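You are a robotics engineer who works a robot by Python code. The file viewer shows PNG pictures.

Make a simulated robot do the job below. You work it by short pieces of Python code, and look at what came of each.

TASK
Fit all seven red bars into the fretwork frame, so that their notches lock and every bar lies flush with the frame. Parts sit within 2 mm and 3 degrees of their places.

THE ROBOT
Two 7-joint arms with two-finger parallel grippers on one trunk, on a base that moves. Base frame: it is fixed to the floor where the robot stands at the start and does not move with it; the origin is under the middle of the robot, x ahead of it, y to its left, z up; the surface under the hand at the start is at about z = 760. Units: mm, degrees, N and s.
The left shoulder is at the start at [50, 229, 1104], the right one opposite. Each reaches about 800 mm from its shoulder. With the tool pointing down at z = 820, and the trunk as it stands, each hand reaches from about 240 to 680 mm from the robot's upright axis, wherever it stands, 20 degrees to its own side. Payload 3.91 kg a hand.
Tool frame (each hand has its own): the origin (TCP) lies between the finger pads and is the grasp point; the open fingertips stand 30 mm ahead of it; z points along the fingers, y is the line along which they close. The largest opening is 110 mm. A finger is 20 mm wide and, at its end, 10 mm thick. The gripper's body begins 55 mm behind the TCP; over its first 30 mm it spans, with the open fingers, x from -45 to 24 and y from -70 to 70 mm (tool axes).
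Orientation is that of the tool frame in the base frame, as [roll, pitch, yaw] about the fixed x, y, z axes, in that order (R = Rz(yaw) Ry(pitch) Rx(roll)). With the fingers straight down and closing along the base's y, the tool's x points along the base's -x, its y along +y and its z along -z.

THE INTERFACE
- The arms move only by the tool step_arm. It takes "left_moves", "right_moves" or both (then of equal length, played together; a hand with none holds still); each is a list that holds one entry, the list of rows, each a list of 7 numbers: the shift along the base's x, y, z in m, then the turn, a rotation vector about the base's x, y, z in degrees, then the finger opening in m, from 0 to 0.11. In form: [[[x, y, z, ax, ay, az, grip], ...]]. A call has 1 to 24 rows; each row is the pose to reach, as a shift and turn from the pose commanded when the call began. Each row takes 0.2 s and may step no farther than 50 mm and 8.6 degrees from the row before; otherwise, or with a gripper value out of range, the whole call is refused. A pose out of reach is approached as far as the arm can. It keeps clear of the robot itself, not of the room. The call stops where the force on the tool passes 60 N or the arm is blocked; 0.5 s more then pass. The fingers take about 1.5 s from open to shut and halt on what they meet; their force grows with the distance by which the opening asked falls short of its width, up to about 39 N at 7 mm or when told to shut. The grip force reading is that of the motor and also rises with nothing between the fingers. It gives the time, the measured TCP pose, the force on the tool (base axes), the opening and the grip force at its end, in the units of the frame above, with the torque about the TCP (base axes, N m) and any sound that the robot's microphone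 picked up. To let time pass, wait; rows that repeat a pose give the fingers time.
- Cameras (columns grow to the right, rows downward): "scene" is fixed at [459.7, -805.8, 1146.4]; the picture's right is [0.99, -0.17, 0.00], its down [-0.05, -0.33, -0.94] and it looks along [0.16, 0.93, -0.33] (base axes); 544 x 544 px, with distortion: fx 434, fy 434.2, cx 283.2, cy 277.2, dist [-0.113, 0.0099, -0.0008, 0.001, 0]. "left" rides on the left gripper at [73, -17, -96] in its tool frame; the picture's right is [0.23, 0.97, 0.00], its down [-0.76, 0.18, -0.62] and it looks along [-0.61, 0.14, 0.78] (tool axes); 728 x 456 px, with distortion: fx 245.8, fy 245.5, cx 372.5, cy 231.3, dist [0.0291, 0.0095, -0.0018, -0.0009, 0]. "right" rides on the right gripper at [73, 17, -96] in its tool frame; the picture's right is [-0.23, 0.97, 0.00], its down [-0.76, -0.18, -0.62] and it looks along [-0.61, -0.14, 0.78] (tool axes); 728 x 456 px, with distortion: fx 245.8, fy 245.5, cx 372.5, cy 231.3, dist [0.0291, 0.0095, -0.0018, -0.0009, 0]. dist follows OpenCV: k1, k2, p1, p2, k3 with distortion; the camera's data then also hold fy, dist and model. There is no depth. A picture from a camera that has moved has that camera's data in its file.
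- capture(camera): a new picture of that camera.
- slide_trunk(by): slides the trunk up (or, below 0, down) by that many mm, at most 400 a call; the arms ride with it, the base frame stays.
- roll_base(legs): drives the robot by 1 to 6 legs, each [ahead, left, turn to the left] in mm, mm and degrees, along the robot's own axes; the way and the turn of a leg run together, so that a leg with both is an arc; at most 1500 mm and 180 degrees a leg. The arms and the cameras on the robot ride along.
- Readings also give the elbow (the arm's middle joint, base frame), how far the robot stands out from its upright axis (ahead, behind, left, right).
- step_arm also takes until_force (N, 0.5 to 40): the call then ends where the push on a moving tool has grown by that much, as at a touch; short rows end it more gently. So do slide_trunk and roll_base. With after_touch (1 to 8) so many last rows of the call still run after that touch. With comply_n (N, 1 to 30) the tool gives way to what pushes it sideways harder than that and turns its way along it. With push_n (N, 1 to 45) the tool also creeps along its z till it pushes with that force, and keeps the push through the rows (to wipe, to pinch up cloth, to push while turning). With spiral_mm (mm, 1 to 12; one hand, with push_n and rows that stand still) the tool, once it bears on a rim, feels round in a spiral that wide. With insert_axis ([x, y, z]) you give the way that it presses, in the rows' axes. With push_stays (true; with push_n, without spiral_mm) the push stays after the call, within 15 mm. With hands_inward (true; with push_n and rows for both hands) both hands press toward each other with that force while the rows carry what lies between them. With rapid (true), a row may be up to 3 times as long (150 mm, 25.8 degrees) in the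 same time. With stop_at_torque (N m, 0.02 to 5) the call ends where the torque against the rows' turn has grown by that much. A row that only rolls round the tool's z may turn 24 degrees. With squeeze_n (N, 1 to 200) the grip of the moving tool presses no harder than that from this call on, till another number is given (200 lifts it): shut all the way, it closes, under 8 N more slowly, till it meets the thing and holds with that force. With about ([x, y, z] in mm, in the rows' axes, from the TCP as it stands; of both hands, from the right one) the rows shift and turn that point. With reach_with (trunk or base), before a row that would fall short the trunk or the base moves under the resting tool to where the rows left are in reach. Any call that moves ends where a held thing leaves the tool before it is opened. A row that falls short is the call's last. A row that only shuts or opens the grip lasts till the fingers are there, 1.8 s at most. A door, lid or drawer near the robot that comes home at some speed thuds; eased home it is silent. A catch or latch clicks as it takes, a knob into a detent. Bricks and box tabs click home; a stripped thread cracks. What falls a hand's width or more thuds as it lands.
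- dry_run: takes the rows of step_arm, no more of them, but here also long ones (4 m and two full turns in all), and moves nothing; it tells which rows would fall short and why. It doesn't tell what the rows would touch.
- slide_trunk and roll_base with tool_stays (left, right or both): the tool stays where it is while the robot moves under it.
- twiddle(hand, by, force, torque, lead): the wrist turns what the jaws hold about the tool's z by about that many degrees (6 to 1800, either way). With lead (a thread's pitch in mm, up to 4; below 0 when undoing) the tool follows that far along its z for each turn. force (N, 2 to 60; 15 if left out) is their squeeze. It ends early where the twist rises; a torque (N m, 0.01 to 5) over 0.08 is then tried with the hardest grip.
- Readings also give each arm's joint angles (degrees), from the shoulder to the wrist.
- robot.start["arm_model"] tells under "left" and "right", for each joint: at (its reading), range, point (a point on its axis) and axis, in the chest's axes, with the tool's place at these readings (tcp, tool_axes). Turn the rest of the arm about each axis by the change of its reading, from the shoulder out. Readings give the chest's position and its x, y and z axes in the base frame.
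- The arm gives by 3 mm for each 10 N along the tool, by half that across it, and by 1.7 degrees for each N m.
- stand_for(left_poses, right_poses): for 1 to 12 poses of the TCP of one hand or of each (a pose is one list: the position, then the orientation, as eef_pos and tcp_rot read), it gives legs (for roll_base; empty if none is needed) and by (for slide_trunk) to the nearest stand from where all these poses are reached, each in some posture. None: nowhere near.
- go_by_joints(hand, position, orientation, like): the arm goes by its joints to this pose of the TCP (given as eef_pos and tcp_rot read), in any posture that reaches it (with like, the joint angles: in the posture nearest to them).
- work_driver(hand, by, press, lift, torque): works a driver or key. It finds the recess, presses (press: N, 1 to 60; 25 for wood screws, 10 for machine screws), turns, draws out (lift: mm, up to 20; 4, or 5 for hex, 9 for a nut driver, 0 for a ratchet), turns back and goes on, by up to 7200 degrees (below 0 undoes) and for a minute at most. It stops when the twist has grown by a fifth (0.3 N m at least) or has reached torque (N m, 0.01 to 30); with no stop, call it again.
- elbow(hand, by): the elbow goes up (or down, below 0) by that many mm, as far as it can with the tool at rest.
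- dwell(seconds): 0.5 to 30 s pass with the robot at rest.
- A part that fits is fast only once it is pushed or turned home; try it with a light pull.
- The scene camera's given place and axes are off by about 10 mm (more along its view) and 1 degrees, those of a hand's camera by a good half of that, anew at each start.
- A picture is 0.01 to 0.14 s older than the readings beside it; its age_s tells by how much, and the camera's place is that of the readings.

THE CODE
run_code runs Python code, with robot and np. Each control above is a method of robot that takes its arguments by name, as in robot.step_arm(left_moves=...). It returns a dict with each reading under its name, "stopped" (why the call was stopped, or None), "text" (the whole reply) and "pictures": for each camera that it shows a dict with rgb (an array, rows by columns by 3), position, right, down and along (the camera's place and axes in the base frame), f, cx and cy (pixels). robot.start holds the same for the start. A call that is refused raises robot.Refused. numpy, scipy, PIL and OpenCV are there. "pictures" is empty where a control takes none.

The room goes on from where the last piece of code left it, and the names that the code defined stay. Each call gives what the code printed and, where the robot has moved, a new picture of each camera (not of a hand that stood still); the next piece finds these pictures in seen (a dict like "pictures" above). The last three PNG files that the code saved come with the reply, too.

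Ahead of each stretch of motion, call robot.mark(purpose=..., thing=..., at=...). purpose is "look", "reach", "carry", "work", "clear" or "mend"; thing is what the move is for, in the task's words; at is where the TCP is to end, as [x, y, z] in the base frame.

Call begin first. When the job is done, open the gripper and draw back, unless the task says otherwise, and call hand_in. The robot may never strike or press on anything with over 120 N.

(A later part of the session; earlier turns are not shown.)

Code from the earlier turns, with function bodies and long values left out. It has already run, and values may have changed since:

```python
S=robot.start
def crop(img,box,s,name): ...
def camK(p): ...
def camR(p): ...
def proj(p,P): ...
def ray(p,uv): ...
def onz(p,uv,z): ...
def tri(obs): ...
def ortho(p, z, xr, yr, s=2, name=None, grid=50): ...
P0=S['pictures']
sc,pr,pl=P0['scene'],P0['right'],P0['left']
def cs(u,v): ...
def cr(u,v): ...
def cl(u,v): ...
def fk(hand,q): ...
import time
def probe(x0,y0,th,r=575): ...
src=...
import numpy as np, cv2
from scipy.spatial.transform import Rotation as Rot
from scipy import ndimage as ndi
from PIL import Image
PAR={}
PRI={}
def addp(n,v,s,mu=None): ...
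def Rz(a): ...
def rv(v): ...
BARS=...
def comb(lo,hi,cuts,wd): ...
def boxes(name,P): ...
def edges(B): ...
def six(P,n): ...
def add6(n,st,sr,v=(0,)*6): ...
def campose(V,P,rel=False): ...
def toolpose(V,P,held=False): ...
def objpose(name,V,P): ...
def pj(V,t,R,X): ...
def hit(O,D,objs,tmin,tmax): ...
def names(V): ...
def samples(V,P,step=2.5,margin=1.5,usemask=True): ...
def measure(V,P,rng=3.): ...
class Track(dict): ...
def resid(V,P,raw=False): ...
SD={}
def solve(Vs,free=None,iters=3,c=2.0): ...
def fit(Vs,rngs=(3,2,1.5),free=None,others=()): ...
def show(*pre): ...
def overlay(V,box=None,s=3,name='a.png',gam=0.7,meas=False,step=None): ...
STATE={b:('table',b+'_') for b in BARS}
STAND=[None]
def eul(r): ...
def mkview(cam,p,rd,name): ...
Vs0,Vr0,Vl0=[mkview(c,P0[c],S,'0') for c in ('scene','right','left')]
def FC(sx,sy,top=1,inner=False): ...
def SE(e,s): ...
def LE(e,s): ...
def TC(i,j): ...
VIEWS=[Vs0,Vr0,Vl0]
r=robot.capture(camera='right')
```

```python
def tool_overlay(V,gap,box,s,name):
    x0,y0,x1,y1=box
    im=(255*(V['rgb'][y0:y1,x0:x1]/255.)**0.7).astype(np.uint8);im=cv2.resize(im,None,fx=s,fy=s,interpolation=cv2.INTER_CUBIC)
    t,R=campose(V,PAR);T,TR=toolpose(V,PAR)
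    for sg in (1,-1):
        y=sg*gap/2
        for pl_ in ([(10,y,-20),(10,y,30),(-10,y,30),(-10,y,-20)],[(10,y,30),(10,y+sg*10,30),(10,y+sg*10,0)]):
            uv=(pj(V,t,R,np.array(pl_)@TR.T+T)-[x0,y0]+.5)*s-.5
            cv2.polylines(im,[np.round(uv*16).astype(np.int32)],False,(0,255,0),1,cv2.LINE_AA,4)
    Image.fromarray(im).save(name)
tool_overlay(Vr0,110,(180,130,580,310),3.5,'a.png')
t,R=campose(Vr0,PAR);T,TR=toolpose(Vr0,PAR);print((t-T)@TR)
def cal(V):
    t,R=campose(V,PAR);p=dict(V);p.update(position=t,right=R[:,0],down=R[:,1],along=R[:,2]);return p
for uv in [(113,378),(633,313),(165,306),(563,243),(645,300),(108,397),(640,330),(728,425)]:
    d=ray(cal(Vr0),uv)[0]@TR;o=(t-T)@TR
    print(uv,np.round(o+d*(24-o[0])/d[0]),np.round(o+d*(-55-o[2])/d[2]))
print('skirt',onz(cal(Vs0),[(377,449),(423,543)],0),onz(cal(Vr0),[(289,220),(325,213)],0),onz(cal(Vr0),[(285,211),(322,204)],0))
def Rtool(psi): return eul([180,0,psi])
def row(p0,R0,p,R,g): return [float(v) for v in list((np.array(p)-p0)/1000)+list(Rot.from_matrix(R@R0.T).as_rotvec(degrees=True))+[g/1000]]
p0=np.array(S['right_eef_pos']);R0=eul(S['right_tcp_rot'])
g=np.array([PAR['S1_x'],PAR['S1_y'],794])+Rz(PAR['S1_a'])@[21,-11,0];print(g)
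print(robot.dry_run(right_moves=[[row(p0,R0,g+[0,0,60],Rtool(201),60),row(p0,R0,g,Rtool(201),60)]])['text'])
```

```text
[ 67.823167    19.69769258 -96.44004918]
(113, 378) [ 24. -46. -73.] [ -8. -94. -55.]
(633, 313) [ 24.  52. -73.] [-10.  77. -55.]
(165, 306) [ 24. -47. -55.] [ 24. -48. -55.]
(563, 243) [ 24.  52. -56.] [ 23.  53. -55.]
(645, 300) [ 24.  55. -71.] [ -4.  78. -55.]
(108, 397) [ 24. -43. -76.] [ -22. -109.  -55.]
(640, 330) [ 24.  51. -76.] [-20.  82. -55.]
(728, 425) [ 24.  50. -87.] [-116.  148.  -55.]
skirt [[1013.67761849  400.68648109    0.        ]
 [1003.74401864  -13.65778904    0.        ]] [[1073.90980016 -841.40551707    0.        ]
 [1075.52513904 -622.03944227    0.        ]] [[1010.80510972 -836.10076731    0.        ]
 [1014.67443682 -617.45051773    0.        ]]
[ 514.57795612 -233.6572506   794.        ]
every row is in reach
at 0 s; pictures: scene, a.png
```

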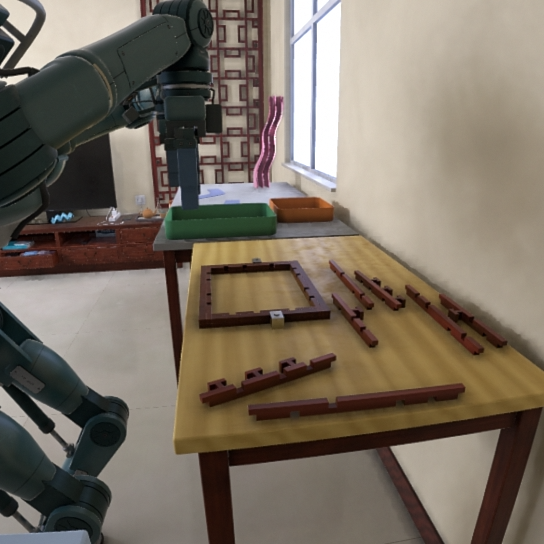

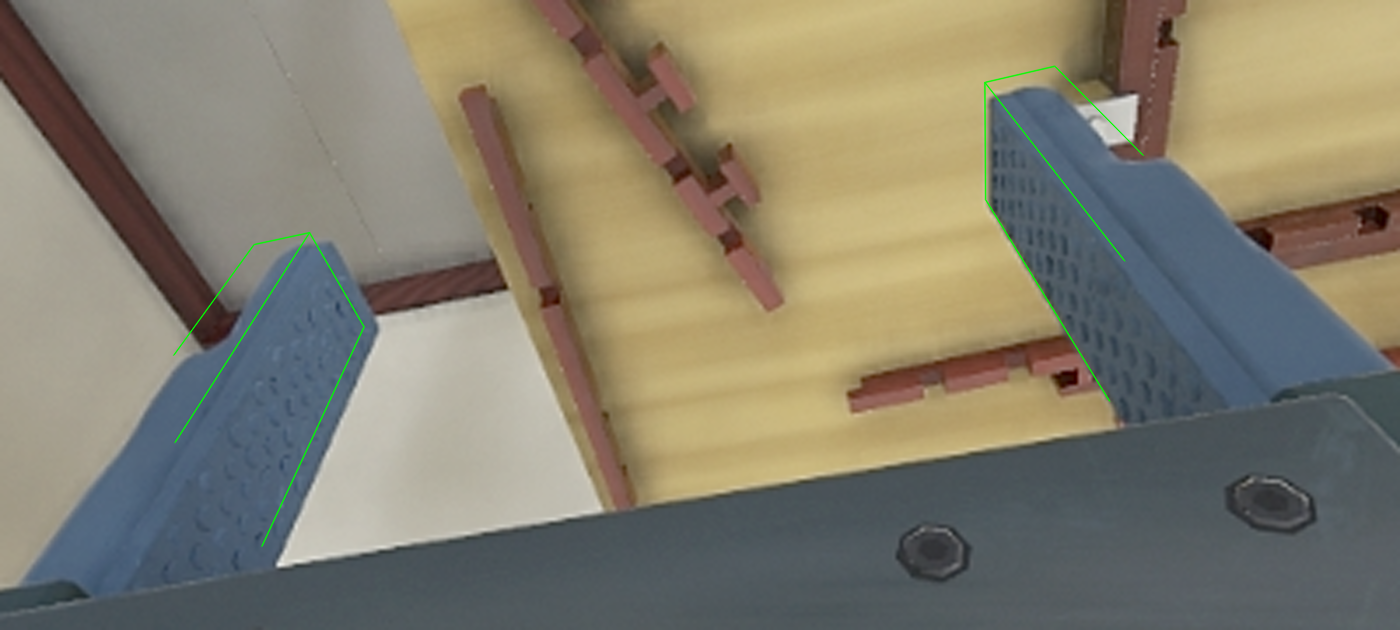

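```python
addp('ftw',9.5,1)
def cf(u,v): return np.array([180+(u+.5)/3.5-.5,130+(v+.5)/3.5-.5])
def FT(sx,y): return lambda P:(sx*P['ftw'],y,30)
Vr0['pts']+=[('tool',FT(1,-55),cf(331,242),0.8),('tool',FT(-1,-55),cf(379,324),0.8),('tool',FT(1,55),cf(991,96),0.8),('tool',FT(-1,55),cf(991,206),0.8)]
PRI['h']=(20,0.3)
solve(VIEWS,None,4);show('cam_r','F','ftw','S1_','S4_','h','w','ax','ay','zt')
def path(p0,psi0,g0,wps,vmax=36,wmax=7.6,blend=25,nmin=2,ease=True):
    """wps: list of (pos,psi,grip). returns smooth samples (pos,psi,grip)"""
    K=np.array([list(p0)+[psi0,g0]]+[list(p)+[a,g] for p,a,g in wps],float)
    d=np.diff(K,axis=0);c=np.maximum(np.linalg.norm(d[:,:3],axis=1)/vmax,np.abs(d[:,3])/wmax);c=np.maximum(c,1e-3)
    L=np.r_[0,np.cumsum(c)];n=max(nmin,int(np.ceil(L[-1]+(2 if ease else 0))))
    v=np.ones(n)
    if ease and n>=4: v[0]=v[-1]=0.33;v[1]=v[-2]=0.67
    s=np.cumsum(v)/v.sum()*L[-1]
    return np.stack([np.interp(s,L,K[:,k]) for k in range(5)],1)
def brief(r):
    print('t',r['clock'],'stop',r['stopped'],'pos',r['right_eef_pos'],'rot',r['right_tcp_rot'],'F',r['right_contact_force'],'M',r['right_wrist_torque'],'gap',r['right_finger_gap'],r['right_gripper_force'],'\n  q',r['right_joint angles'],'chest',r['chest position'])
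CMD=dict(p=np.array(S['right_eef_pos'],float),psi=180.1,g=110.)
LAST=[S]
def play(K,dry=False,**kw):
    n=len(K);m=int(np.ceil(n/24));r=None
    for ch in np.array_split(K,m):
        rows=[row(CMD['p'],Rtool(CMD['psi']),k[:3],Rtool(k[3]),k[4]) for k in ch]
        r=robot.step_arm(right_moves=[rows],**kw);LAST[0]=r;brief(r)
        CMD.update(p=ch[-1][:3].copy(),psi=ch[-1][3],g=ch[-1][4])
        if r['stopped']: print(r['text']);break
    return r
def go(wps,kw={},**k): return play(path(CMD['p'],CMD['psi'],CMD['g'],wps,**k),**kw)
g=np.array([PAR['S1_x'],PAR['S1_y'],794])+Rz(PAR['S1_a'])@[21,-11,0];print(g)
robot.mark(purpose='reach',thing='first red bar (short, three stubs, all notches up)',at=[float(v) for v in g])
r=go([(g+[0,0,45],201,60)])
print(r['text']);print(r['pictures'].keys())
```

```text
h=19.83(0.13)  w=11.65(0.08)  ax=107.59(0.45)  ay=149.62(0.63)  zt=759.63(1.67)  Fx=553.73(1.04)  Fy=153.69(1.52)  Fa=-0.03(0.08)  cam_right_x=0.81(0.34)  cam_right_y=2.92(0.35)  cam_right_z=-3.60(0.60)  cam_right_a=0.20(0.09)  cam_right_b=0.43(0.09)  cam_right_c=0.36(0.09)  S1_x=536.25(0.87)  S1_y=-238.09(0.49)  S1_a=201.07(0.09)  S4_x=958.63(2.55)  S4_y=-95.27(1.01)  S4_a=89.84(0.13)  ftw=9.36(0.27)
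[ 512.69614648 -235.36953642  794.        ]
t 2.5 stop None pos [514.9, -235.3, 838.6] rot [-180.0, -0.1, -159.0] F [0.8, 1.0, -0.2] M [0.03, 0.01, -0.01] gap 58.9 0.1 
  q [79.3, 43.2, -87.7, 86.8, -97.5, 84.6, -157.2] chest [0.1, 0.2, 1103.6]
clock: 2.5
left_eef_pos: [383.9, 159.2, 1055.0]
left_tcp_rot: [180.0, 0.1, -179.8]
left_contact_force: [0.2, 0.9, 0.4]
left_wrist_torque: [0.0, 0.0, 0.02]
left_finger_gap: 109.9
left_gripper_force: 0.0
left_joint angles: [111.0, 44.4, -87.9, 113.1, -69.5, 99.2, -109.2]
left_elbow: [270.6, 431.1, 1188.9]
right_eef_pos: [514.9, -235.3, 838.6]
right_tcp_rot: [-180.0, -0.1, -159.0]
right_contact_force: [0.8, 1.0, -0.2]
right_wrist_torque: [0.03, 0.01, -0.01]
right_finger_gap: 58.9
right_gripper_force: 0.1
right_joint angles: [79.3, 43.2, -87.7, 86.8, -97.5, 84.6, -157.2]
right_elbow: [285.3, -427.3, 1062.8]
right joints allow a turn about the tool's z of: [330.0, -10.0]
trunk travel left (down, up): [-324.0, 179.0]
robot x, y, heading: [-1.0, 4.0, 0.0]
stands out: [563.0, 295.0, 491.0, 490.0]
chest position: [0.1, 0.2, 1103.6]
chest axes: [[1.0, 0.0, 0.0], [0.0, 1.0, 0.0], [0.0, 0.0, 1.0]]
dict_keys([])
at 3 s; pictures: scene, right
```

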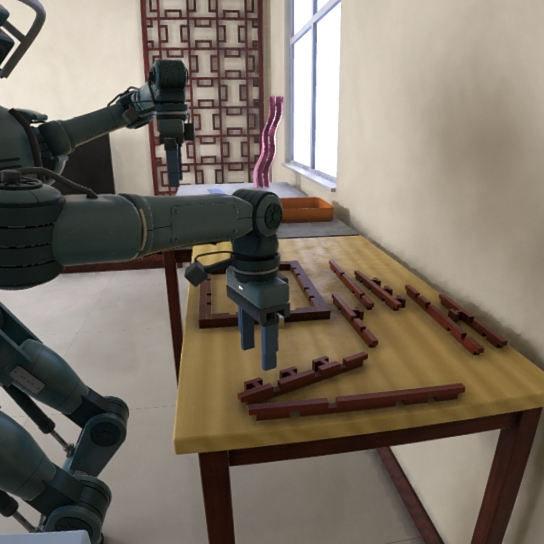

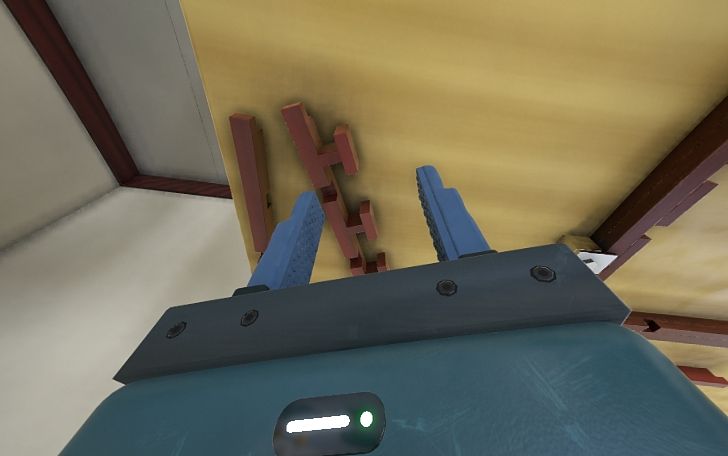

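```python
def grab(cam,n=6):
    ims=[]
    for i in range(n):
        r=robot.capture(camera=cam);p=r['pictures'][cam];ims.append(p['rgb'].astype(float))
    p=dict(p);p['rgb']=np.clip(np.round(np.mean(ims,0)),0,255).astype(np.uint8);return p
def view(cam,name,n=6):
    V=mkview(cam,grab(cam,n),LAST[0],name)
    if cam=='left': V['sig']=1.5;V['near']=3.5
    return V
A,B=onz(cal(Vs0),[(239,394),(366,353)],780);print(A,B,np.linalg.norm(A-B))
c=(A+B)/2;addp('S1b_x',c[0],30);addp('S1b_y',c[1],30);addp('S1b_a',np.degrees(np.arctan2(*(A-B)[1::-1]))%360,10)
STATE['S1']=('table','S1b_')
Vs1=view('scene','1');Vr1=view('right','1')
print((Vr1['t']-Vr1['T'])@Vr1['TR'],np.round(Vr1['TR'].T@Vr1['R'],4).T)
print(Vr1['t']-Vr0['t'],fk('right',LAST[0]['right_joint angles'])[0]+LAST[0]['chest position'])
fit([Vs1],(3,2,1.5),free=lambda k:k.startswith('S1b'))
show('S1b')
overlay(Vs1,(170,230,544,460),4,'a.png');overlay(Vr1,(200,60,728,400),2.7,'b.png')
```

```text
[ 481.65854117 -285.52809484  780.        ] [ 698.52533303 -205.20941473  780.        ] 231.26239596178877
[ 73.33207792  18.12362466 -95.87215747] [[-2.283e-01  9.736e-01 -4.000e-04]
 [-7.607e-01 -1.786e-01 -6.240e-01]
 [-6.076e-01 -1.422e-01  7.814e-01]]
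[  79.4  -51.8 -234.4] [ 514.66648924 -234.31534348  838.76294996]
1_scene 961 mad 0.14 | 
S1b_x=591.29(0.23)  S1b_y=-248.82(0.19)  S1b_a=200.64(0.17)
at 3 s; pictures: a.png, b.png
```

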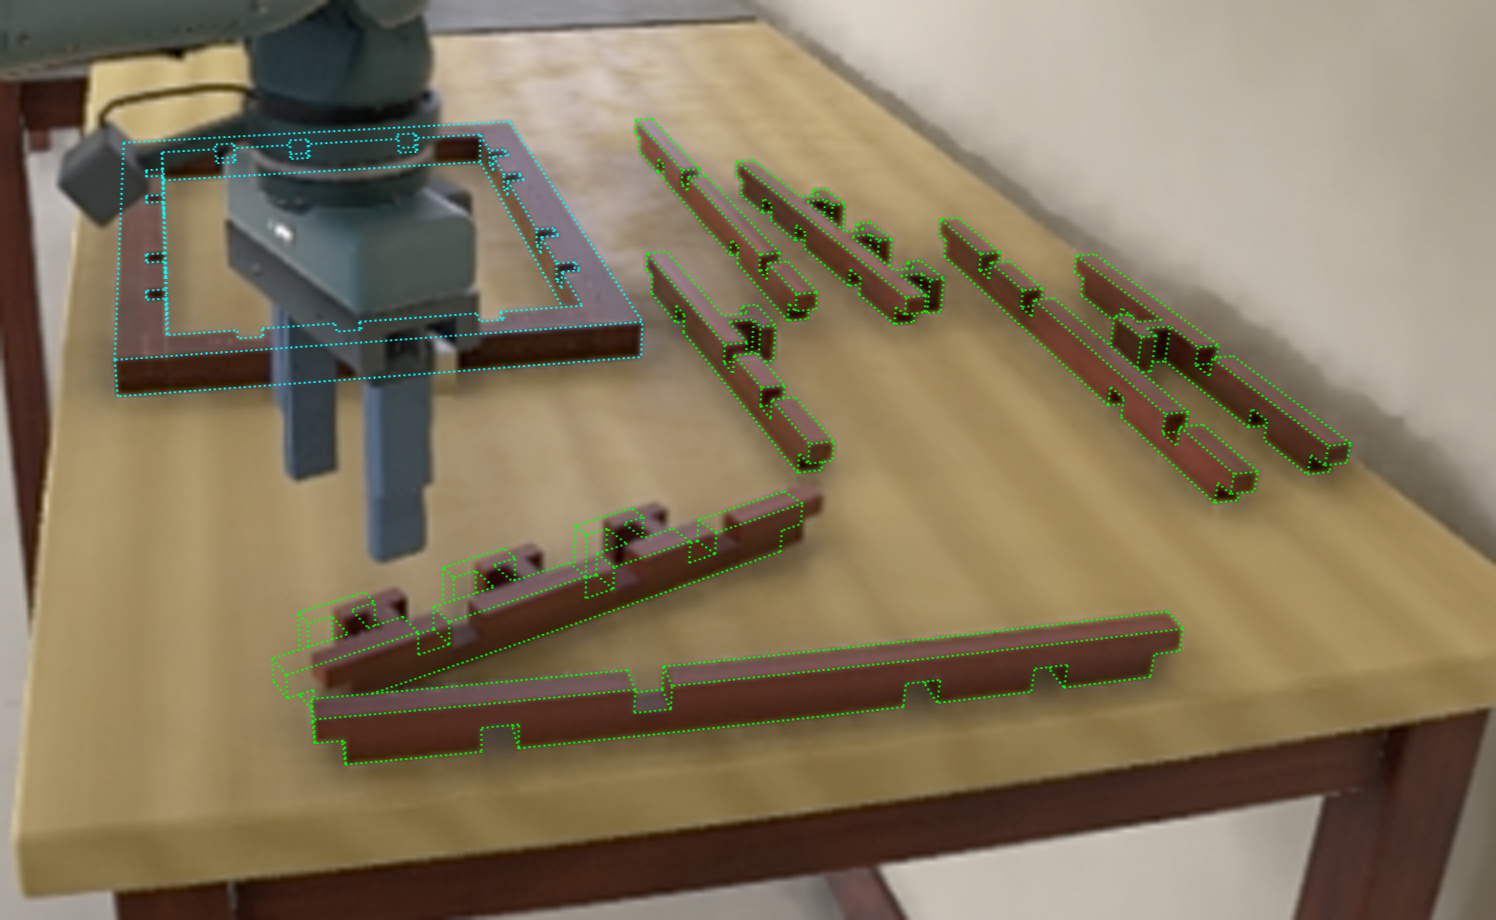

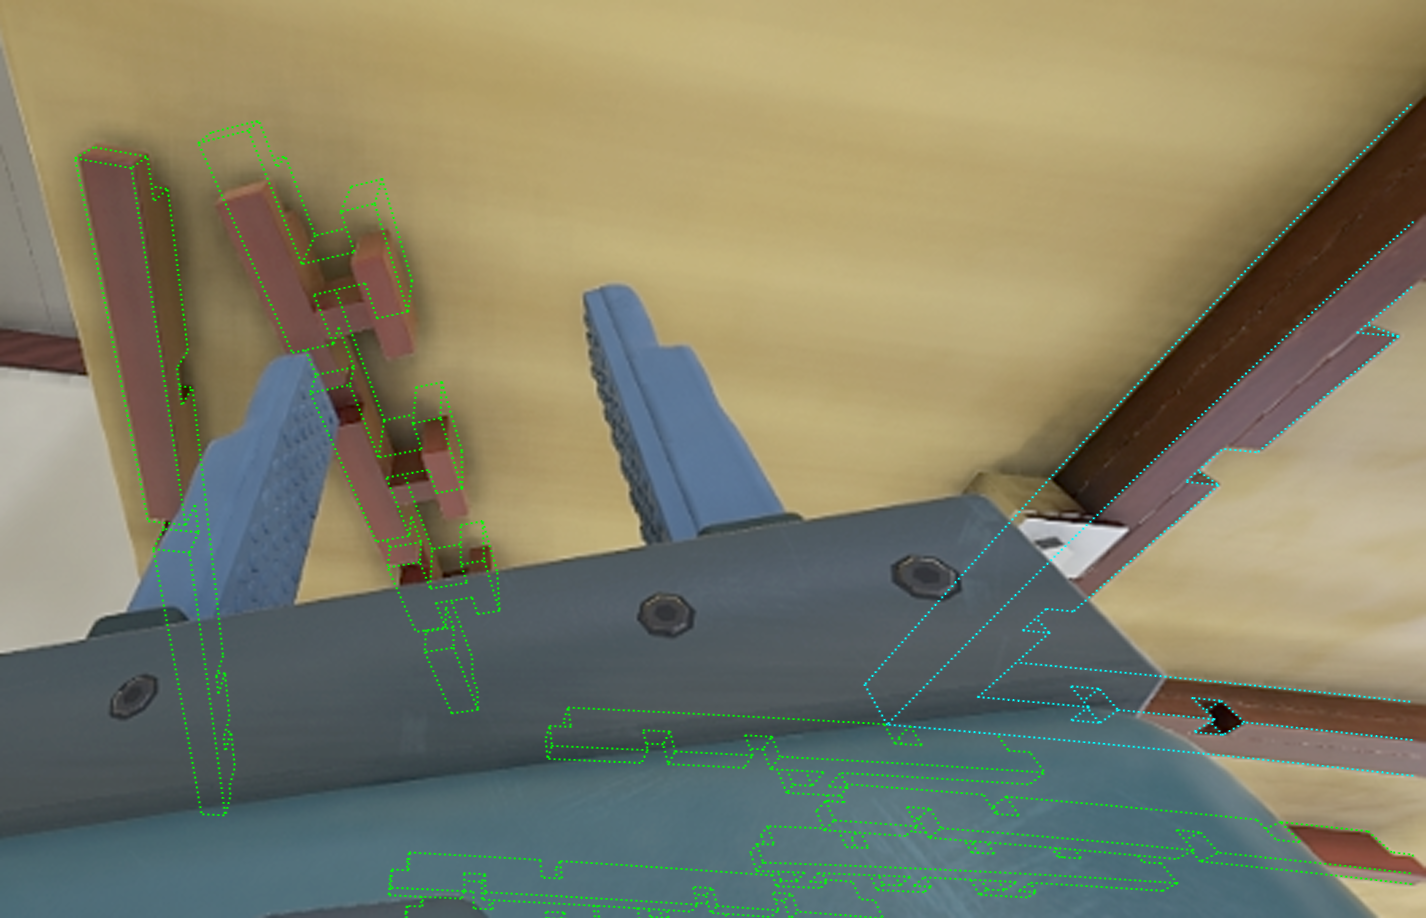

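```python
C0=np.array([73,17,-96.]);RC0=Rot.from_matrix([Vr0['TR'].T@Vr0['R'],Vr1['TR'].T@Vr1['R']]).mean().as_matrix()
def retool(V):
    V['TR']=V['R']@RC0.T;V['T']=V['t']-V['TR']@C0;V['HT'],V['HR']=V['T'],V['TR']
    for k in 'xyz': PRI[V['key']+k]=(0,1.0)
    for k in 'abc': PRI[V['key']+k]=(0,0.1)
retool(Vr0)
def views(name,cams=('right','scene'),n=6):
    out=[view(c,name,n) for c in cams];retool(out[0])
    for V in out[1:]: V['HT'],V['HR']=out[0]['T'],out[0]['TR']
    return out
time.sleep(1)
old=Vs1['rgb'].astype(float)
Vr1,Vs1=views('1')
print(np.abs(old-Vs1['rgb'])[340:410,230:390].max(),Vr1['t'],Vr1['T'])
A,B=onz(cal(Vs0),[cs(317,660),cs(815,490)],780);c=(A+B)/2;PAR['S1b_x'],PAR['S1b_y']=c[:2];PAR['S1b_a']=np.degrees(np.arctan2(*(A-B)[1::-1]))%360
fit([Vs1],(3,2,1.5),free=lambda k:k.startswith('S1b'))
show('S1b')
VIEWS=[Vs0,Vr0,Vl0,Vr1,Vs1]
Vs1['skip']=[n for n in names(Vs1) if n!='S1']
fit(VIEWS,(3,2,1.5,1.5))
show('cam_r','bias','v_0_r','v_1_r');show('F','h','dh','w','nw','s','a','fw','t','zt','X','Y');show('S1')
overlay(Vs1,(170,230,544,460),4,'a.png');overlay(Vr1,(200,60,728,400),2.7,'b.png')
```

```text
2.0 [ 440.1 -244.6  934.6] [ 514.242644   -234.39474286  838.51295057]
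1_scene 1074 mad 0.13 | 
S1b_x=604.15(0.06)  S1b_y=-245.04(0.08)  S1b_a=201.82(0.06)
0_scene 1236 mad 0.14 | 0_right 993 mad 0.18 | 0_left 1130 mad 0.21 | 1_right 704 mad 0.22 | 1_scene 212 mad 0.17 | 
cam_right_x=1.70(0.33)  cam_right_y=3.15(0.33)  cam_right_z=-0.79(0.60)  cam_right_a=0.24(0.08)  cam_right_b=0.45(0.09)  cam_right_c=0.29(0.09)  bias_scene=0.20(0.02)  bias_left=0.34(0.04)  bias_right=0.15(0.02)  v_0_right_x=-0.33(0.72)  v_0_right_y=0.56(0.71)  v_0_right_z=-0.19(0.85)  v_0_right_a=0.04(0.07)  v_0_right_b=-0.04(0.07)  v_0_right_c=-0.08(0.07)  v_1_right_x=0.60(0.72)  v_1_right_y=-0.42(0.72)  v_1_right_z=0.69(0.74)  v_1_right_a=-0.03(0.07)  v_1_right_b=0.04(0.07)  v_1_right_c=0.06(0.07)
h=19.78(0.10)  dh=0.18(0.07)  w=11.57(0.06)  nw=13.14(0.12)  sw=12.85(0.10)  ax=107.34(0.41)  ay=149.18(0.57)  sd=10.43(0.08)  fw=25.36(0.11)  ten=9.52(0.10)  sh=0.60(0.14)  X1=-65.58(0.26)  X2=-15.91(0.11)  X3=57.35(0.24)  Y1=-95.20(0.39)  Y2=-41.70(0.19)  Y3=57.69(0.29)  Y4=107.19(0.45)  tt=8.27(0.09)  ts=7.90(0.12)  zt=758.56(1.24)  Fx=554.87(1.06)  Fy=153.73(1.55)  Fa=-0.02(0.08)
S1o=27.71(0.13)  S1c0=-40.69(0.20)  S1l0=27.37(0.26)  S1c1=20.69(0.13)  S1l1=27.47(0.21)  S1c2=82.20(0.32)  S1l2=27.56(0.20)  S1_x=537.24(0.92)  S1_y=-236.95(0.75)  S1_a=201.07(0.09)  S1b_x=604.89(1.08)  S1b_y=-243.86(0.77)  S1b_a=201.77(0.09)
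at 3 s; pictures: a.png, b.png
```

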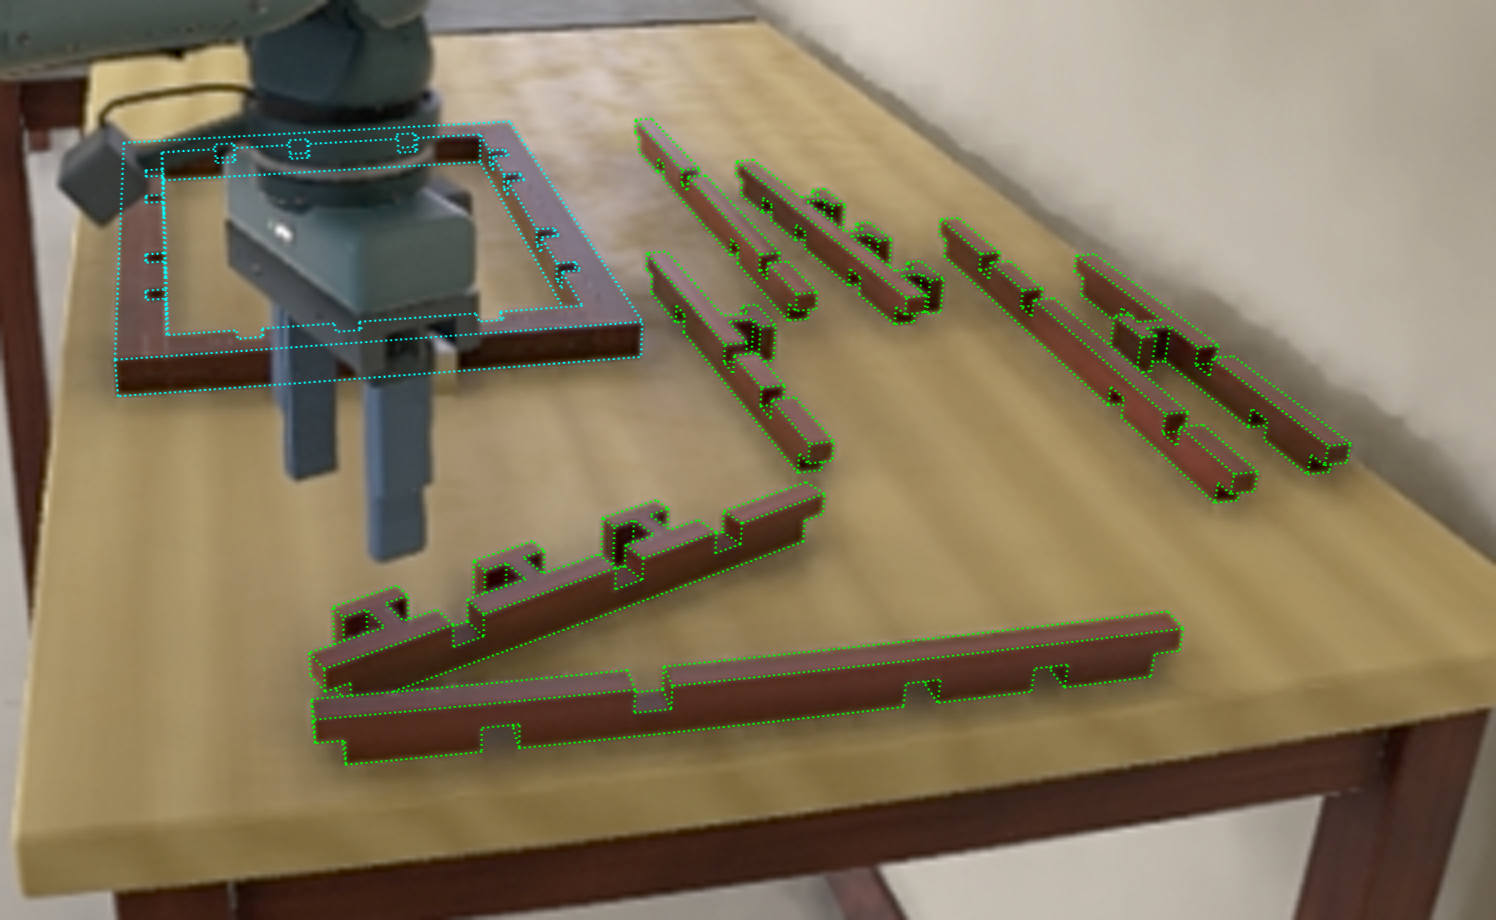

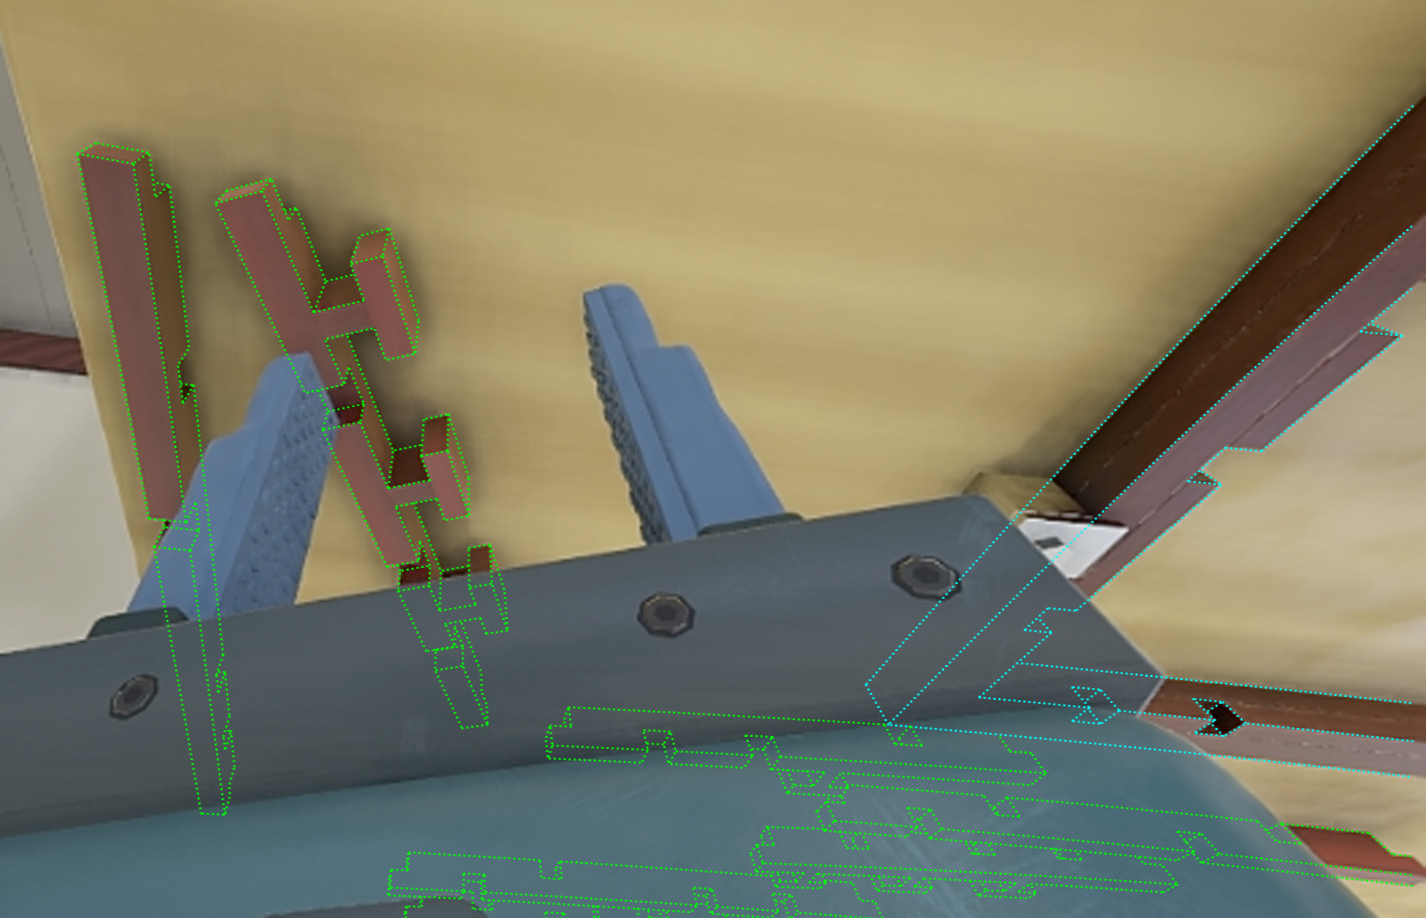

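```python
def retool(V,p=None,psi=None,st=0.5,sr=0.1):
    V.setdefault('t_read',V['t']);V.setdefault('R_read',V['R'])
    V['T']=np.array(CMD['p'] if p is None else p,float);V['TR']=Rcmd() if psi is None else Rtool(psi)
    V['t']=V['T']+V['TR']@C0;V['R']=V['TR']@RC0;V['HT'],V['HR']=V['T'],V['TR']
    for k in 'xyz': PRI[V['key']+k]=(0,st)
    for k in 'abc': PRI[V['key']+k]=(0,sr)
CMD['tilt']=np.zeros(2)
def Rcmd(): return rv([*CMD['tilt'],0])@Rtool(CMD['psi'])
retool(Vr0,S['right_eef_pos'],180.1);retool(Vr1)
solve(VIEWS,None,3)
show('cam_r','bias','v_0_r','v_1_r');show('F','h','dh','w','nw','s','a','fw','t','zt','X','Y');show('S1','S4_')
g=np.array([PAR['S1b_x'],PAR['S1b_y'],793])+Rz(PAR['S1b_a'])@[20,-11,0];print(g)
print(robot.dry_run(right_moves=[[row(CMD['p'],Rcmd(),g+[0,0,30],Rtool(PAR['S1b_a']),60),row(CMD['p'],Rcmd(),g,Rtool(PAR['S1b_a']),60),row(CMD['p'],Rcmd(),g,Rtool(PAR['S1b_a']+4),60)]])['text'])
```

```text
cam_right_x=1.68(0.33)  cam_right_y=3.31(0.33)  cam_right_z=-0.85(0.59)  cam_right_a=0.30(0.08)  cam_right_b=0.45(0.09)  cam_right_c=0.28(0.09)  bias_scene=0.20(0.02)  bias_left=0.34(0.04)  bias_right=0.15(0.02)  v_0_right_x=-0.31(0.38)  v_0_right_y=0.40(0.37)  v_0_right_z=-0.40(0.46)  v_0_right_a=0.05(0.07)  v_0_right_b=-0.04(0.07)  v_0_right_c=-0.06(0.07)  v_1_right_x=0.41(0.38)  v_1_right_y=-0.39(0.38)  v_1_right_z=0.55(0.44)  v_1_right_a=-0.04(0.07)  v_1_right_b=0.04(0.07)  v_1_right_c=0.04(0.07)
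h=19.91(0.09)  dh=0.17(0.07)  w=11.65(0.05)  nw=13.23(0.12)  sw=12.93(0.09)  ax=108.12(0.28)  ay=150.28(0.39)  sd=10.51(0.07)  fw=25.54(0.08)  ten=9.55(0.10)  sh=0.62(0.14)  X1=-66.05(0.19)  X2=-16.02(0.10)  X3=57.79(0.18)  Y1=-95.87(0.28)  Y2=-41.99(0.15)  Y3=58.11(0.24)  Y4=107.97(0.34)  tt=8.33(0.08)  ts=7.98(0.12)  zt=757.67(0.91)  Fx=553.95(0.78)  Fy=155.67(1.03)  Fa=-0.02(0.08)
S1o=27.91(0.10)  S1c0=-40.97(0.16)  S1l0=27.57(0.25)  S1c1=20.86(0.12)  S1l1=27.68(0.20)  S1c2=82.82(0.23)  S1l2=27.77(0.19)  S1_x=536.23(0.60)  S1_y=-237.88(0.44)  S1_a=201.08(0.09)  S4_x=960.52(1.51)  S4_y=-94.28(0.92)  S4_a=89.83(0.13)  S1b_x=604.37(0.70)  S1b_y=-244.82(0.47)  S1b_a=201.77(0.09)
[ 581.714995   -242.02434339  793.        ]
right hand would fall short: row 3 (row 3: joint 7 at its end (1 is at the shoulder); short by 0.0 mm and 3.0 degrees; another posture of the arm reaches the last pose; with reach_with the robot looks for a place from which the rows are in reach)
at 3 s; pictures: scene
```

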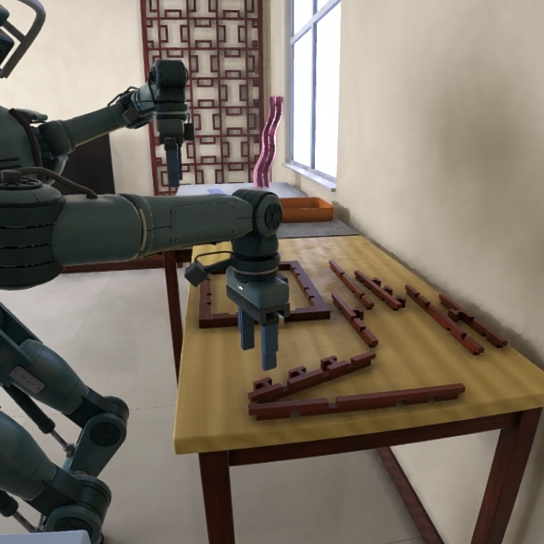

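```python
def play(K,tilt=None,**kw):
    n=len(K);m=int(np.ceil(n/24));r=None
    t0=CMD['tilt'].copy();t1=t0 if tilt is None else np.array(tilt,float)
    K=np.c_[K,t0+(t1-t0)*np.linspace(0,1,n+1)[1:,None]] if K.shape[1]==5 else K
    for ch in np.array_split(K,m):
        rows=[row(CMD['p'],Rcmd(),k[:3],rv([k[5],k[6],0])@Rtool(k[3]),k[4]) for k in ch]
        r=robot.step_arm(right_moves=[rows],**kw);LAST[0]=r;brief(r)
        CMD.update(p=ch[-1][:3].copy(),psi=ch[-1][3],g=ch[-1][4],tilt=ch[-1][5:7].copy())
        if r['stopped']: print(r['text']);break
    return r
g[2]=792
robot.mark(purpose='reach',thing='first red bar (short, three stubs, all notches up)',at=[float(v) for v in g])
a=PAR['S1b_a']
r=go([(g+[-8,0,36],a,56),(g+[0,0,22],a,56),(g,a,56)],vmax=25)
Vr2,Vs2=views('2');VIEWS.append(Vr2)
fit([Vr2],(4,3),free=lambda k:k.startswith('v_2'));fit(VIEWS,(2,1.5))
show('cam_r','bias','v_0_r','v_1_r','v_2_r');show('F','h','dh','w','nw','s','a','fw','t','zt','X','Y');show('S1')
print(Vr2['t_read']-Vr2['t'])
overlay(Vr2,(150,0,728,400),2.5,'b.png')
```

```text
t 4.4 stop None pos [584.1, -241.5, 791.6] rot [-180.0, -0.2, -158.6] F [-0.2, -0.1, 0.0] M [-0.01, 0.03, 0.0] gap 55.9 0.2 
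  q [76.2, 30.8, -88.0, 60.1, -97.7, 79.8, -171.6] chest [0.1, 0.2, 1103.6]
2_right 965 mad 0.40 | 
0_scene 1242 mad 0.14 | 0_right 993 mad 0.19 | 0_left 1131 mad 0.21 | 1_right 702 mad 0.21 | 1_scene 212 mad 0.16 | 2_right 917 mad 0.25 | 
cam_right_x=1.69(0.31)  cam_right_y=3.47(0.32)  cam_right_z=-0.91(0.59)  cam_right_a=0.37(0.06)  cam_right_b=0.43(0.07)  cam_right_c=0.33(0.08)  bias_scene=0.21(0.02)  bias_left=0.34(0.03)  bias_right=0.17(0.02)  v_0_right_x=-0.43(0.35)  v_0_right_y=0.67(0.34)  v_0_right_z=-0.53(0.45)  v_0_right_a=0.03(0.06)  v_0_right_b=-0.12(0.06)  v_0_right_c=0.03(0.06)  v_1_right_x=0.41(0.30)  v_1_right_y=-0.09(0.30)  v_1_right_z=0.29(0.31)  v_1_right_a=-0.02(0.06)  v_1_right_b=-0.00(0.06)  v_1_right_c=0.12(0.06)  v_2_right_x=0.14(0.33)  v_2_right_y=-0.57(0.31)  v_2_right_z=0.39(0.35)  v_2_right_a=-0.04(0.06)  v_2_right_b=0.12(0.06)  v_2_right_c=-0.19(0.06)
h=19.93(0.07)  dh=0.12(0.06)  w=11.69(0.04)  nw=13.20(0.06)  sw=13.00(0.09)  ax=108.24(0.22)  ay=150.42(0.31)  sd=10.59(0.06)  fw=25.55(0.07)  ten=9.61(0.09)  sh=0.60(0.14)  X1=-66.10(0.16)  X2=-16.10(0.08)  X3=57.91(0.13)  Y1=-96.09(0.22)  Y2=-42.03(0.13)  Y3=58.14(0.22)  Y4=108.08(0.29)  tt=8.24(0.05)  ts=7.58(0.07)  zt=757.42(0.74)  Fx=553.76(0.68)  Fy=156.40(0.85)  Fa=0.02(0.08)
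S1o=27.66(0.07)  S1c0=-40.90(0.14)  S1l0=27.66(0.22)  S1c1=21.15(0.08)  S1l1=27.53(0.14)  S1c2=82.98(0.18)  S1l2=27.63(0.09)  S1_x=536.22(0.49)  S1_y=-237.46(0.38)  S1_a=201.12(0.08)  S1b_x=604.36(0.55)  S1b_y=-244.28(0.39)  S1b_a=201.85(0.08)
[ 0.58436664  0.60639125 -1.        ]
at 4 s; pictures: scene, right, b.png
```

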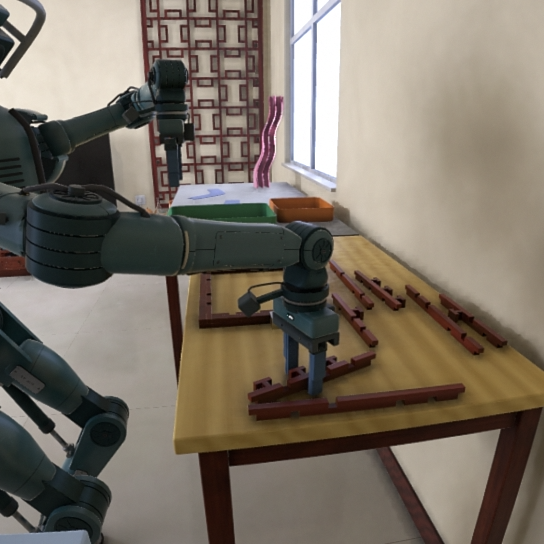

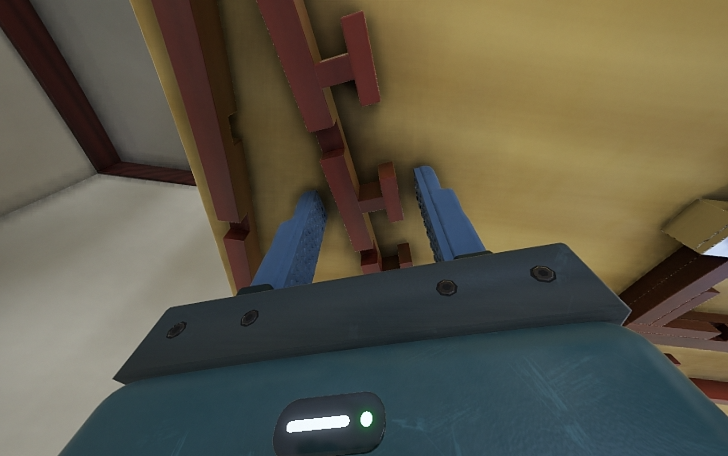

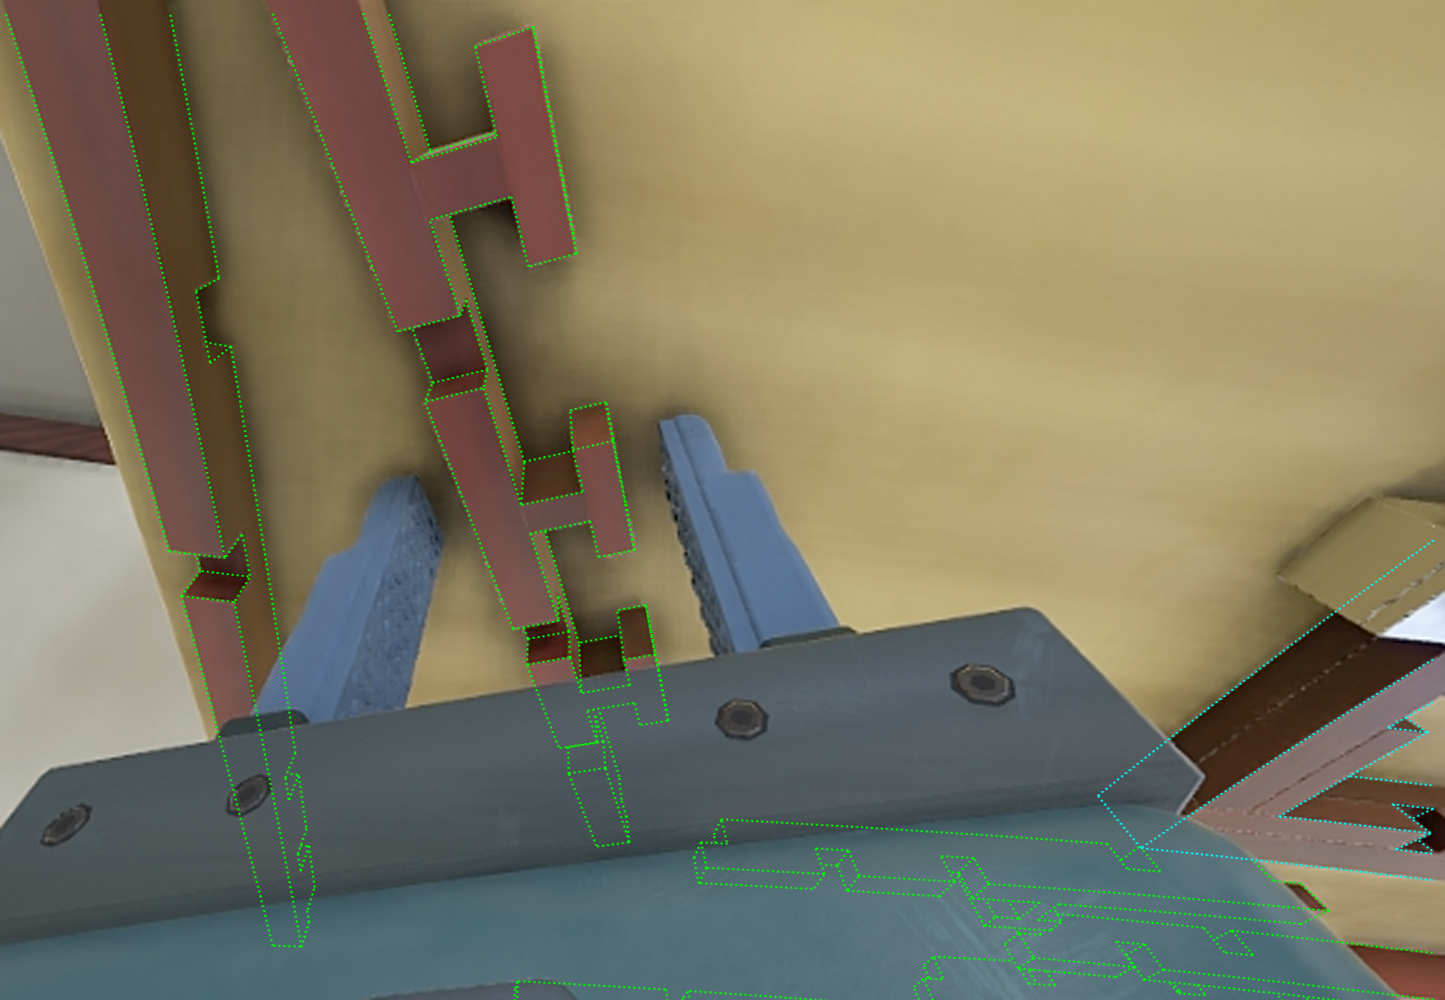

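```python
r=play(np.array([list(CMD['p'])+[CMD['psi'],0]]))
def loc(p,st): return Rz(-st[2])@(np.array(p,float)-[st[0],st[1],0])
def dry(seq,st=(0,0,0)):
    rows=[];psi=CMD['psi'];pp=CMD['p']
    for p,a in seq:
        p=loc(p,st);a=a-st[2];n=int(abs(a-psi)//100)+1
        for k in range(1,n+1): rows.append(row(CMD['p'],Rcmd(),pp+(p-pp)*k/n,Rtool(psi+(a-psi)*k/n),0))
        psi=a;pp=p
    return len(rows),robot.dry_run(right_moves=[rows])['text']
st=(152,-40,60)
print(dry([((574,203,860),0),((574,203,792),0),((574,203,850),0),((905,-75,850),-91),((905,-75,792),-91),((905,-75,850),-91),((612,164,850),90),((612,164,792),90)],st))
print(dry([((574,203,860),90),((961,-110,850),90),((961,-110,792),90),((970,-110,792),90),((980,-110,792),90),((961,-110,850),90),((538,264,850),0),((538,264,792),0),((655,-318,850),0),((655,-318,792),0),((655,-318,850),0),((680,0,850),45),((538,164,850),90),((538,164,792),90)],st))
print(dry([((612,164,860),90),((735,-25,792),92),((735,-25,850),92),((540,60,850),0),((540,60,792),0),((540,60,850),0),((783,150,792),-90),((783,150,850),-90),((488,164,850),90),((488,164,792),90)],st))
print(tri([(cal(Vs0),np.array([88,531.])),(cal(Vr0),np.array([142,37.]))]))
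```

```text
t 5.6 stop None pos [584.1, -241.2, 791.9] rot [-180.0, -0.2, -158.6] F [-0.6, 0.4, 0.6] M [0.0, 0.02, 0.03] gap 33.0 38.7 
  q [76.2, 30.9, -88.1, 60.3, -97.8, 79.8, -171.6] chest [0.1, 0.2, 1103.6]
(11, 'right hand would fall short: row 3, 4, 5, 6, 7, 8, 9, 10 (row 3: joint 7 at its end (1 is at the shoulder); short by 15.0 mm and 73.0 degrees; another posture of the arm reaches the last pose; with reach_with the robot looks for a place from which the rows are in reach)')
(15, 'right hand would fall short: row 6, 8, 9, 10, 11, 12, 13, 14 (row 6: the arm is stretched; short by 5.0 mm and 0.0 degrees; another posture of the arm reaches the last pose; with reach_with the robot looks for a place from which the rows are in reach)')
(12, 'right hand would fall short: row 5, 6, 7, 8, 9, 10, 11 (row 5: joint 7 at its end (1 is at the shoulder); short by 66.0 mm and 83.0 degrees; another posture of the arm reaches the last pose; with reach_with the robot looks for a place from which the rows are in reach)')
(array([ 307.9075554 , -476.35813927,  754.81854678]), [array([-1.4,  0.1]), array([1.3, 1.3])])
at 6 s; pictures: scene, right
```

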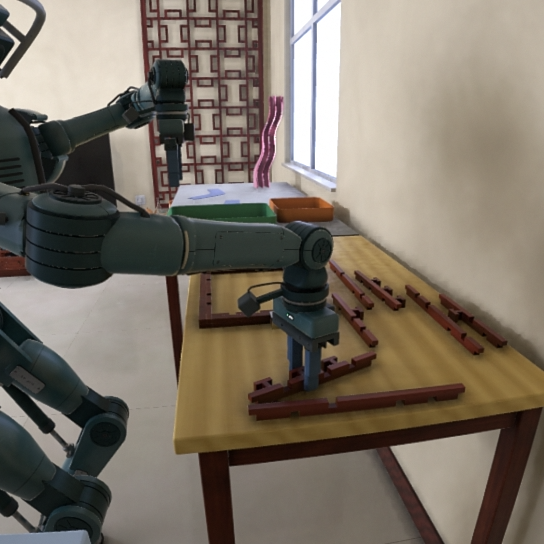

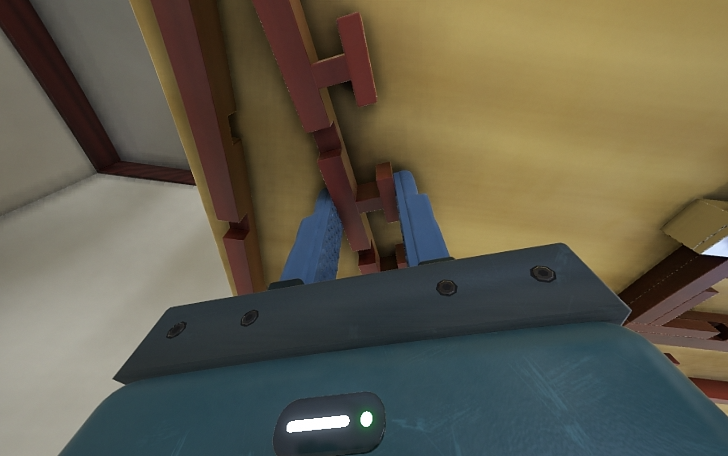

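```python
def dry(seq,st=(0,0,0)):
    rows=[]
    for p,a in seq:
        p=loc(p,st);a=a-st[2]
        rows.append([float(v) for v in list((p-CMD['p'])/1000)+[0,0,a-CMD['psi'],CMD['g']/1000]])
    try: return robot.dry_run(right_moves=[rows])['text']
    except robot.Refused as e: return str(e)
print(dry([((574,203,860),0),((574,203,792),0),((574,203,850),0),((905,-75,850),-91),((905,-75,792),-91),((905,-75,850),-91),((612,164,850),90),((612,164,792),90)],st))
print(dry([((574,203,860),90),((961,-110,850),90),((961,-110,792),90),((961,-110,850),90),((538,264,850),0),((538,264,792),0),((655,-318,850),0),((655,-318,792),0),((655,-318,850),0),((680,0,850),45),((538,164,850),90),((538,164,792),90)],st))
print(dry([((612,164,860),90),((735,-25,792),92),((735,-25,850),92),((540,60,850),0),((540,60,792),0),((540,60,850),0),((783,150,792),-90),((783,150,850),-90),((488,164,850),90),((488,164,792),90)],st))
print(dry([((538,164,860),90),((842,80,792),94),((842,80,850),94),((574,125,850),180),((574,125,792),180)],st))
```

```text
every row is in reach
every row is in reach
every row is in reach
every row is in reach
at 6 s; pictures: scene
```

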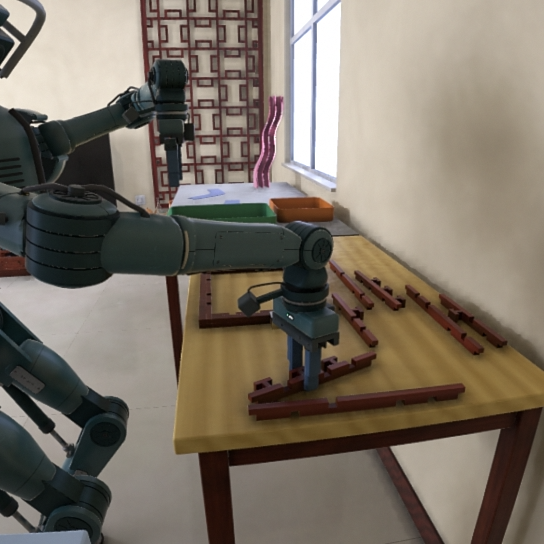

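```python
def hold(b,V,nomR,ylat=None):
    """start held state from the bar's pose in view V (same tool pose)"""
    ot,oR=objpose(b,V,PAR);T,TR=toolpose(V,PAR);d=(ot-T)@TR
    k='H%s_%d_'%(b,len(VIEWS));
    if ylat is not None: d[1]=ylat
    add6(k,[1.5,1,1.5],[1,1,0.5],list(d)+[0,0,0]);STATE[b]=('held',k,nomR);return k
HK=hold('S1',Vr2,Rtool(0).T,-10.9)
tl=loc((574,203,850),st);print(tl)
robot.mark(purpose='carry',thing='first red bar (short, three stubs, all notches up)',at=[574,203,792])
p=CMD['p'].copy()
r=go([(p+[0,0,36],CMD['psi'],0),(p+[-12,0,58],CMD['psi']-15,0),((p[0]*.4+tl[0]*.6,-242,850),85,0)])
Vr3,Vs3=views('3')
r=go([(tl,-60,0)])
Vr4,Vs4=views('4')
fit([Vr3,Vr4],(6,4,3),free=lambda k:k.startswith(('v_3','v_4',HK)))
show('v_3_r','v_4_r',HK)
overlay(Vr3,(0,0,728,400),2,'a.png');overlay(Vr4,(0,0,728,400),2,'b.png')
```

```text
[ 421.44417312 -243.9627204   850.        ]
t 9.9 stop None pos [487.7, -243.1, 848.7] rot [-179.9, 0.0, 85.1] F [0.2, 0.0, -0.9] M [0.01, -0.01, -0.02] gap 33.0 39.1 
  q [76.7, 48.0, -83.5, 94.8, -99.1, 87.3, -38.5] chest [0.5, 0.6, 1106.3]
t 14.6 stop None pos [421.5, -243.9, 847.3] rot [-180.0, 0.1, -60.0] F [0.1, -1.7, 0.5] M [-0.04, -0.01, 0.03] gap 33.0 38.7 
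  q [70.2, 55.9, -78.0, 111.1, -101.8, 89.6, 114.0] chest [-0.3, 0.2, 1104.1]
3_right 836 mad 0.23 | 4_right 905 mad 0.22 | 
HS1_6_x=-20.31(0.02)  HS1_6_y=-11.38(0.02)  HS1_6_z=34.91(0.04)  HS1_6_a=0.15(0.05)  HS1_6_b=-0.01(0.04)  HS1_6_c=-0.20(0.01)  v_3_right_x=2.10(0.14)  v_3_right_y=-0.10(0.21)  v_3_right_z=-0.50(0.22)  v_3_right_a=0.02(0.09)  v_3_right_b=0.04(0.05)  v_3_right_c=0.30(0.05)  v_4_right_x=0.64(0.20)  v_4_right_y=-1.60(0.23)  v_4_right_z=-1.19(0.22)  v_4_right_a=0.16(0.02)  v_4_right_b=0.06(0.03)  v_4_right_c=0.20(0.02)
at 15 s; pictures: scene, right, a.png, b.png
```

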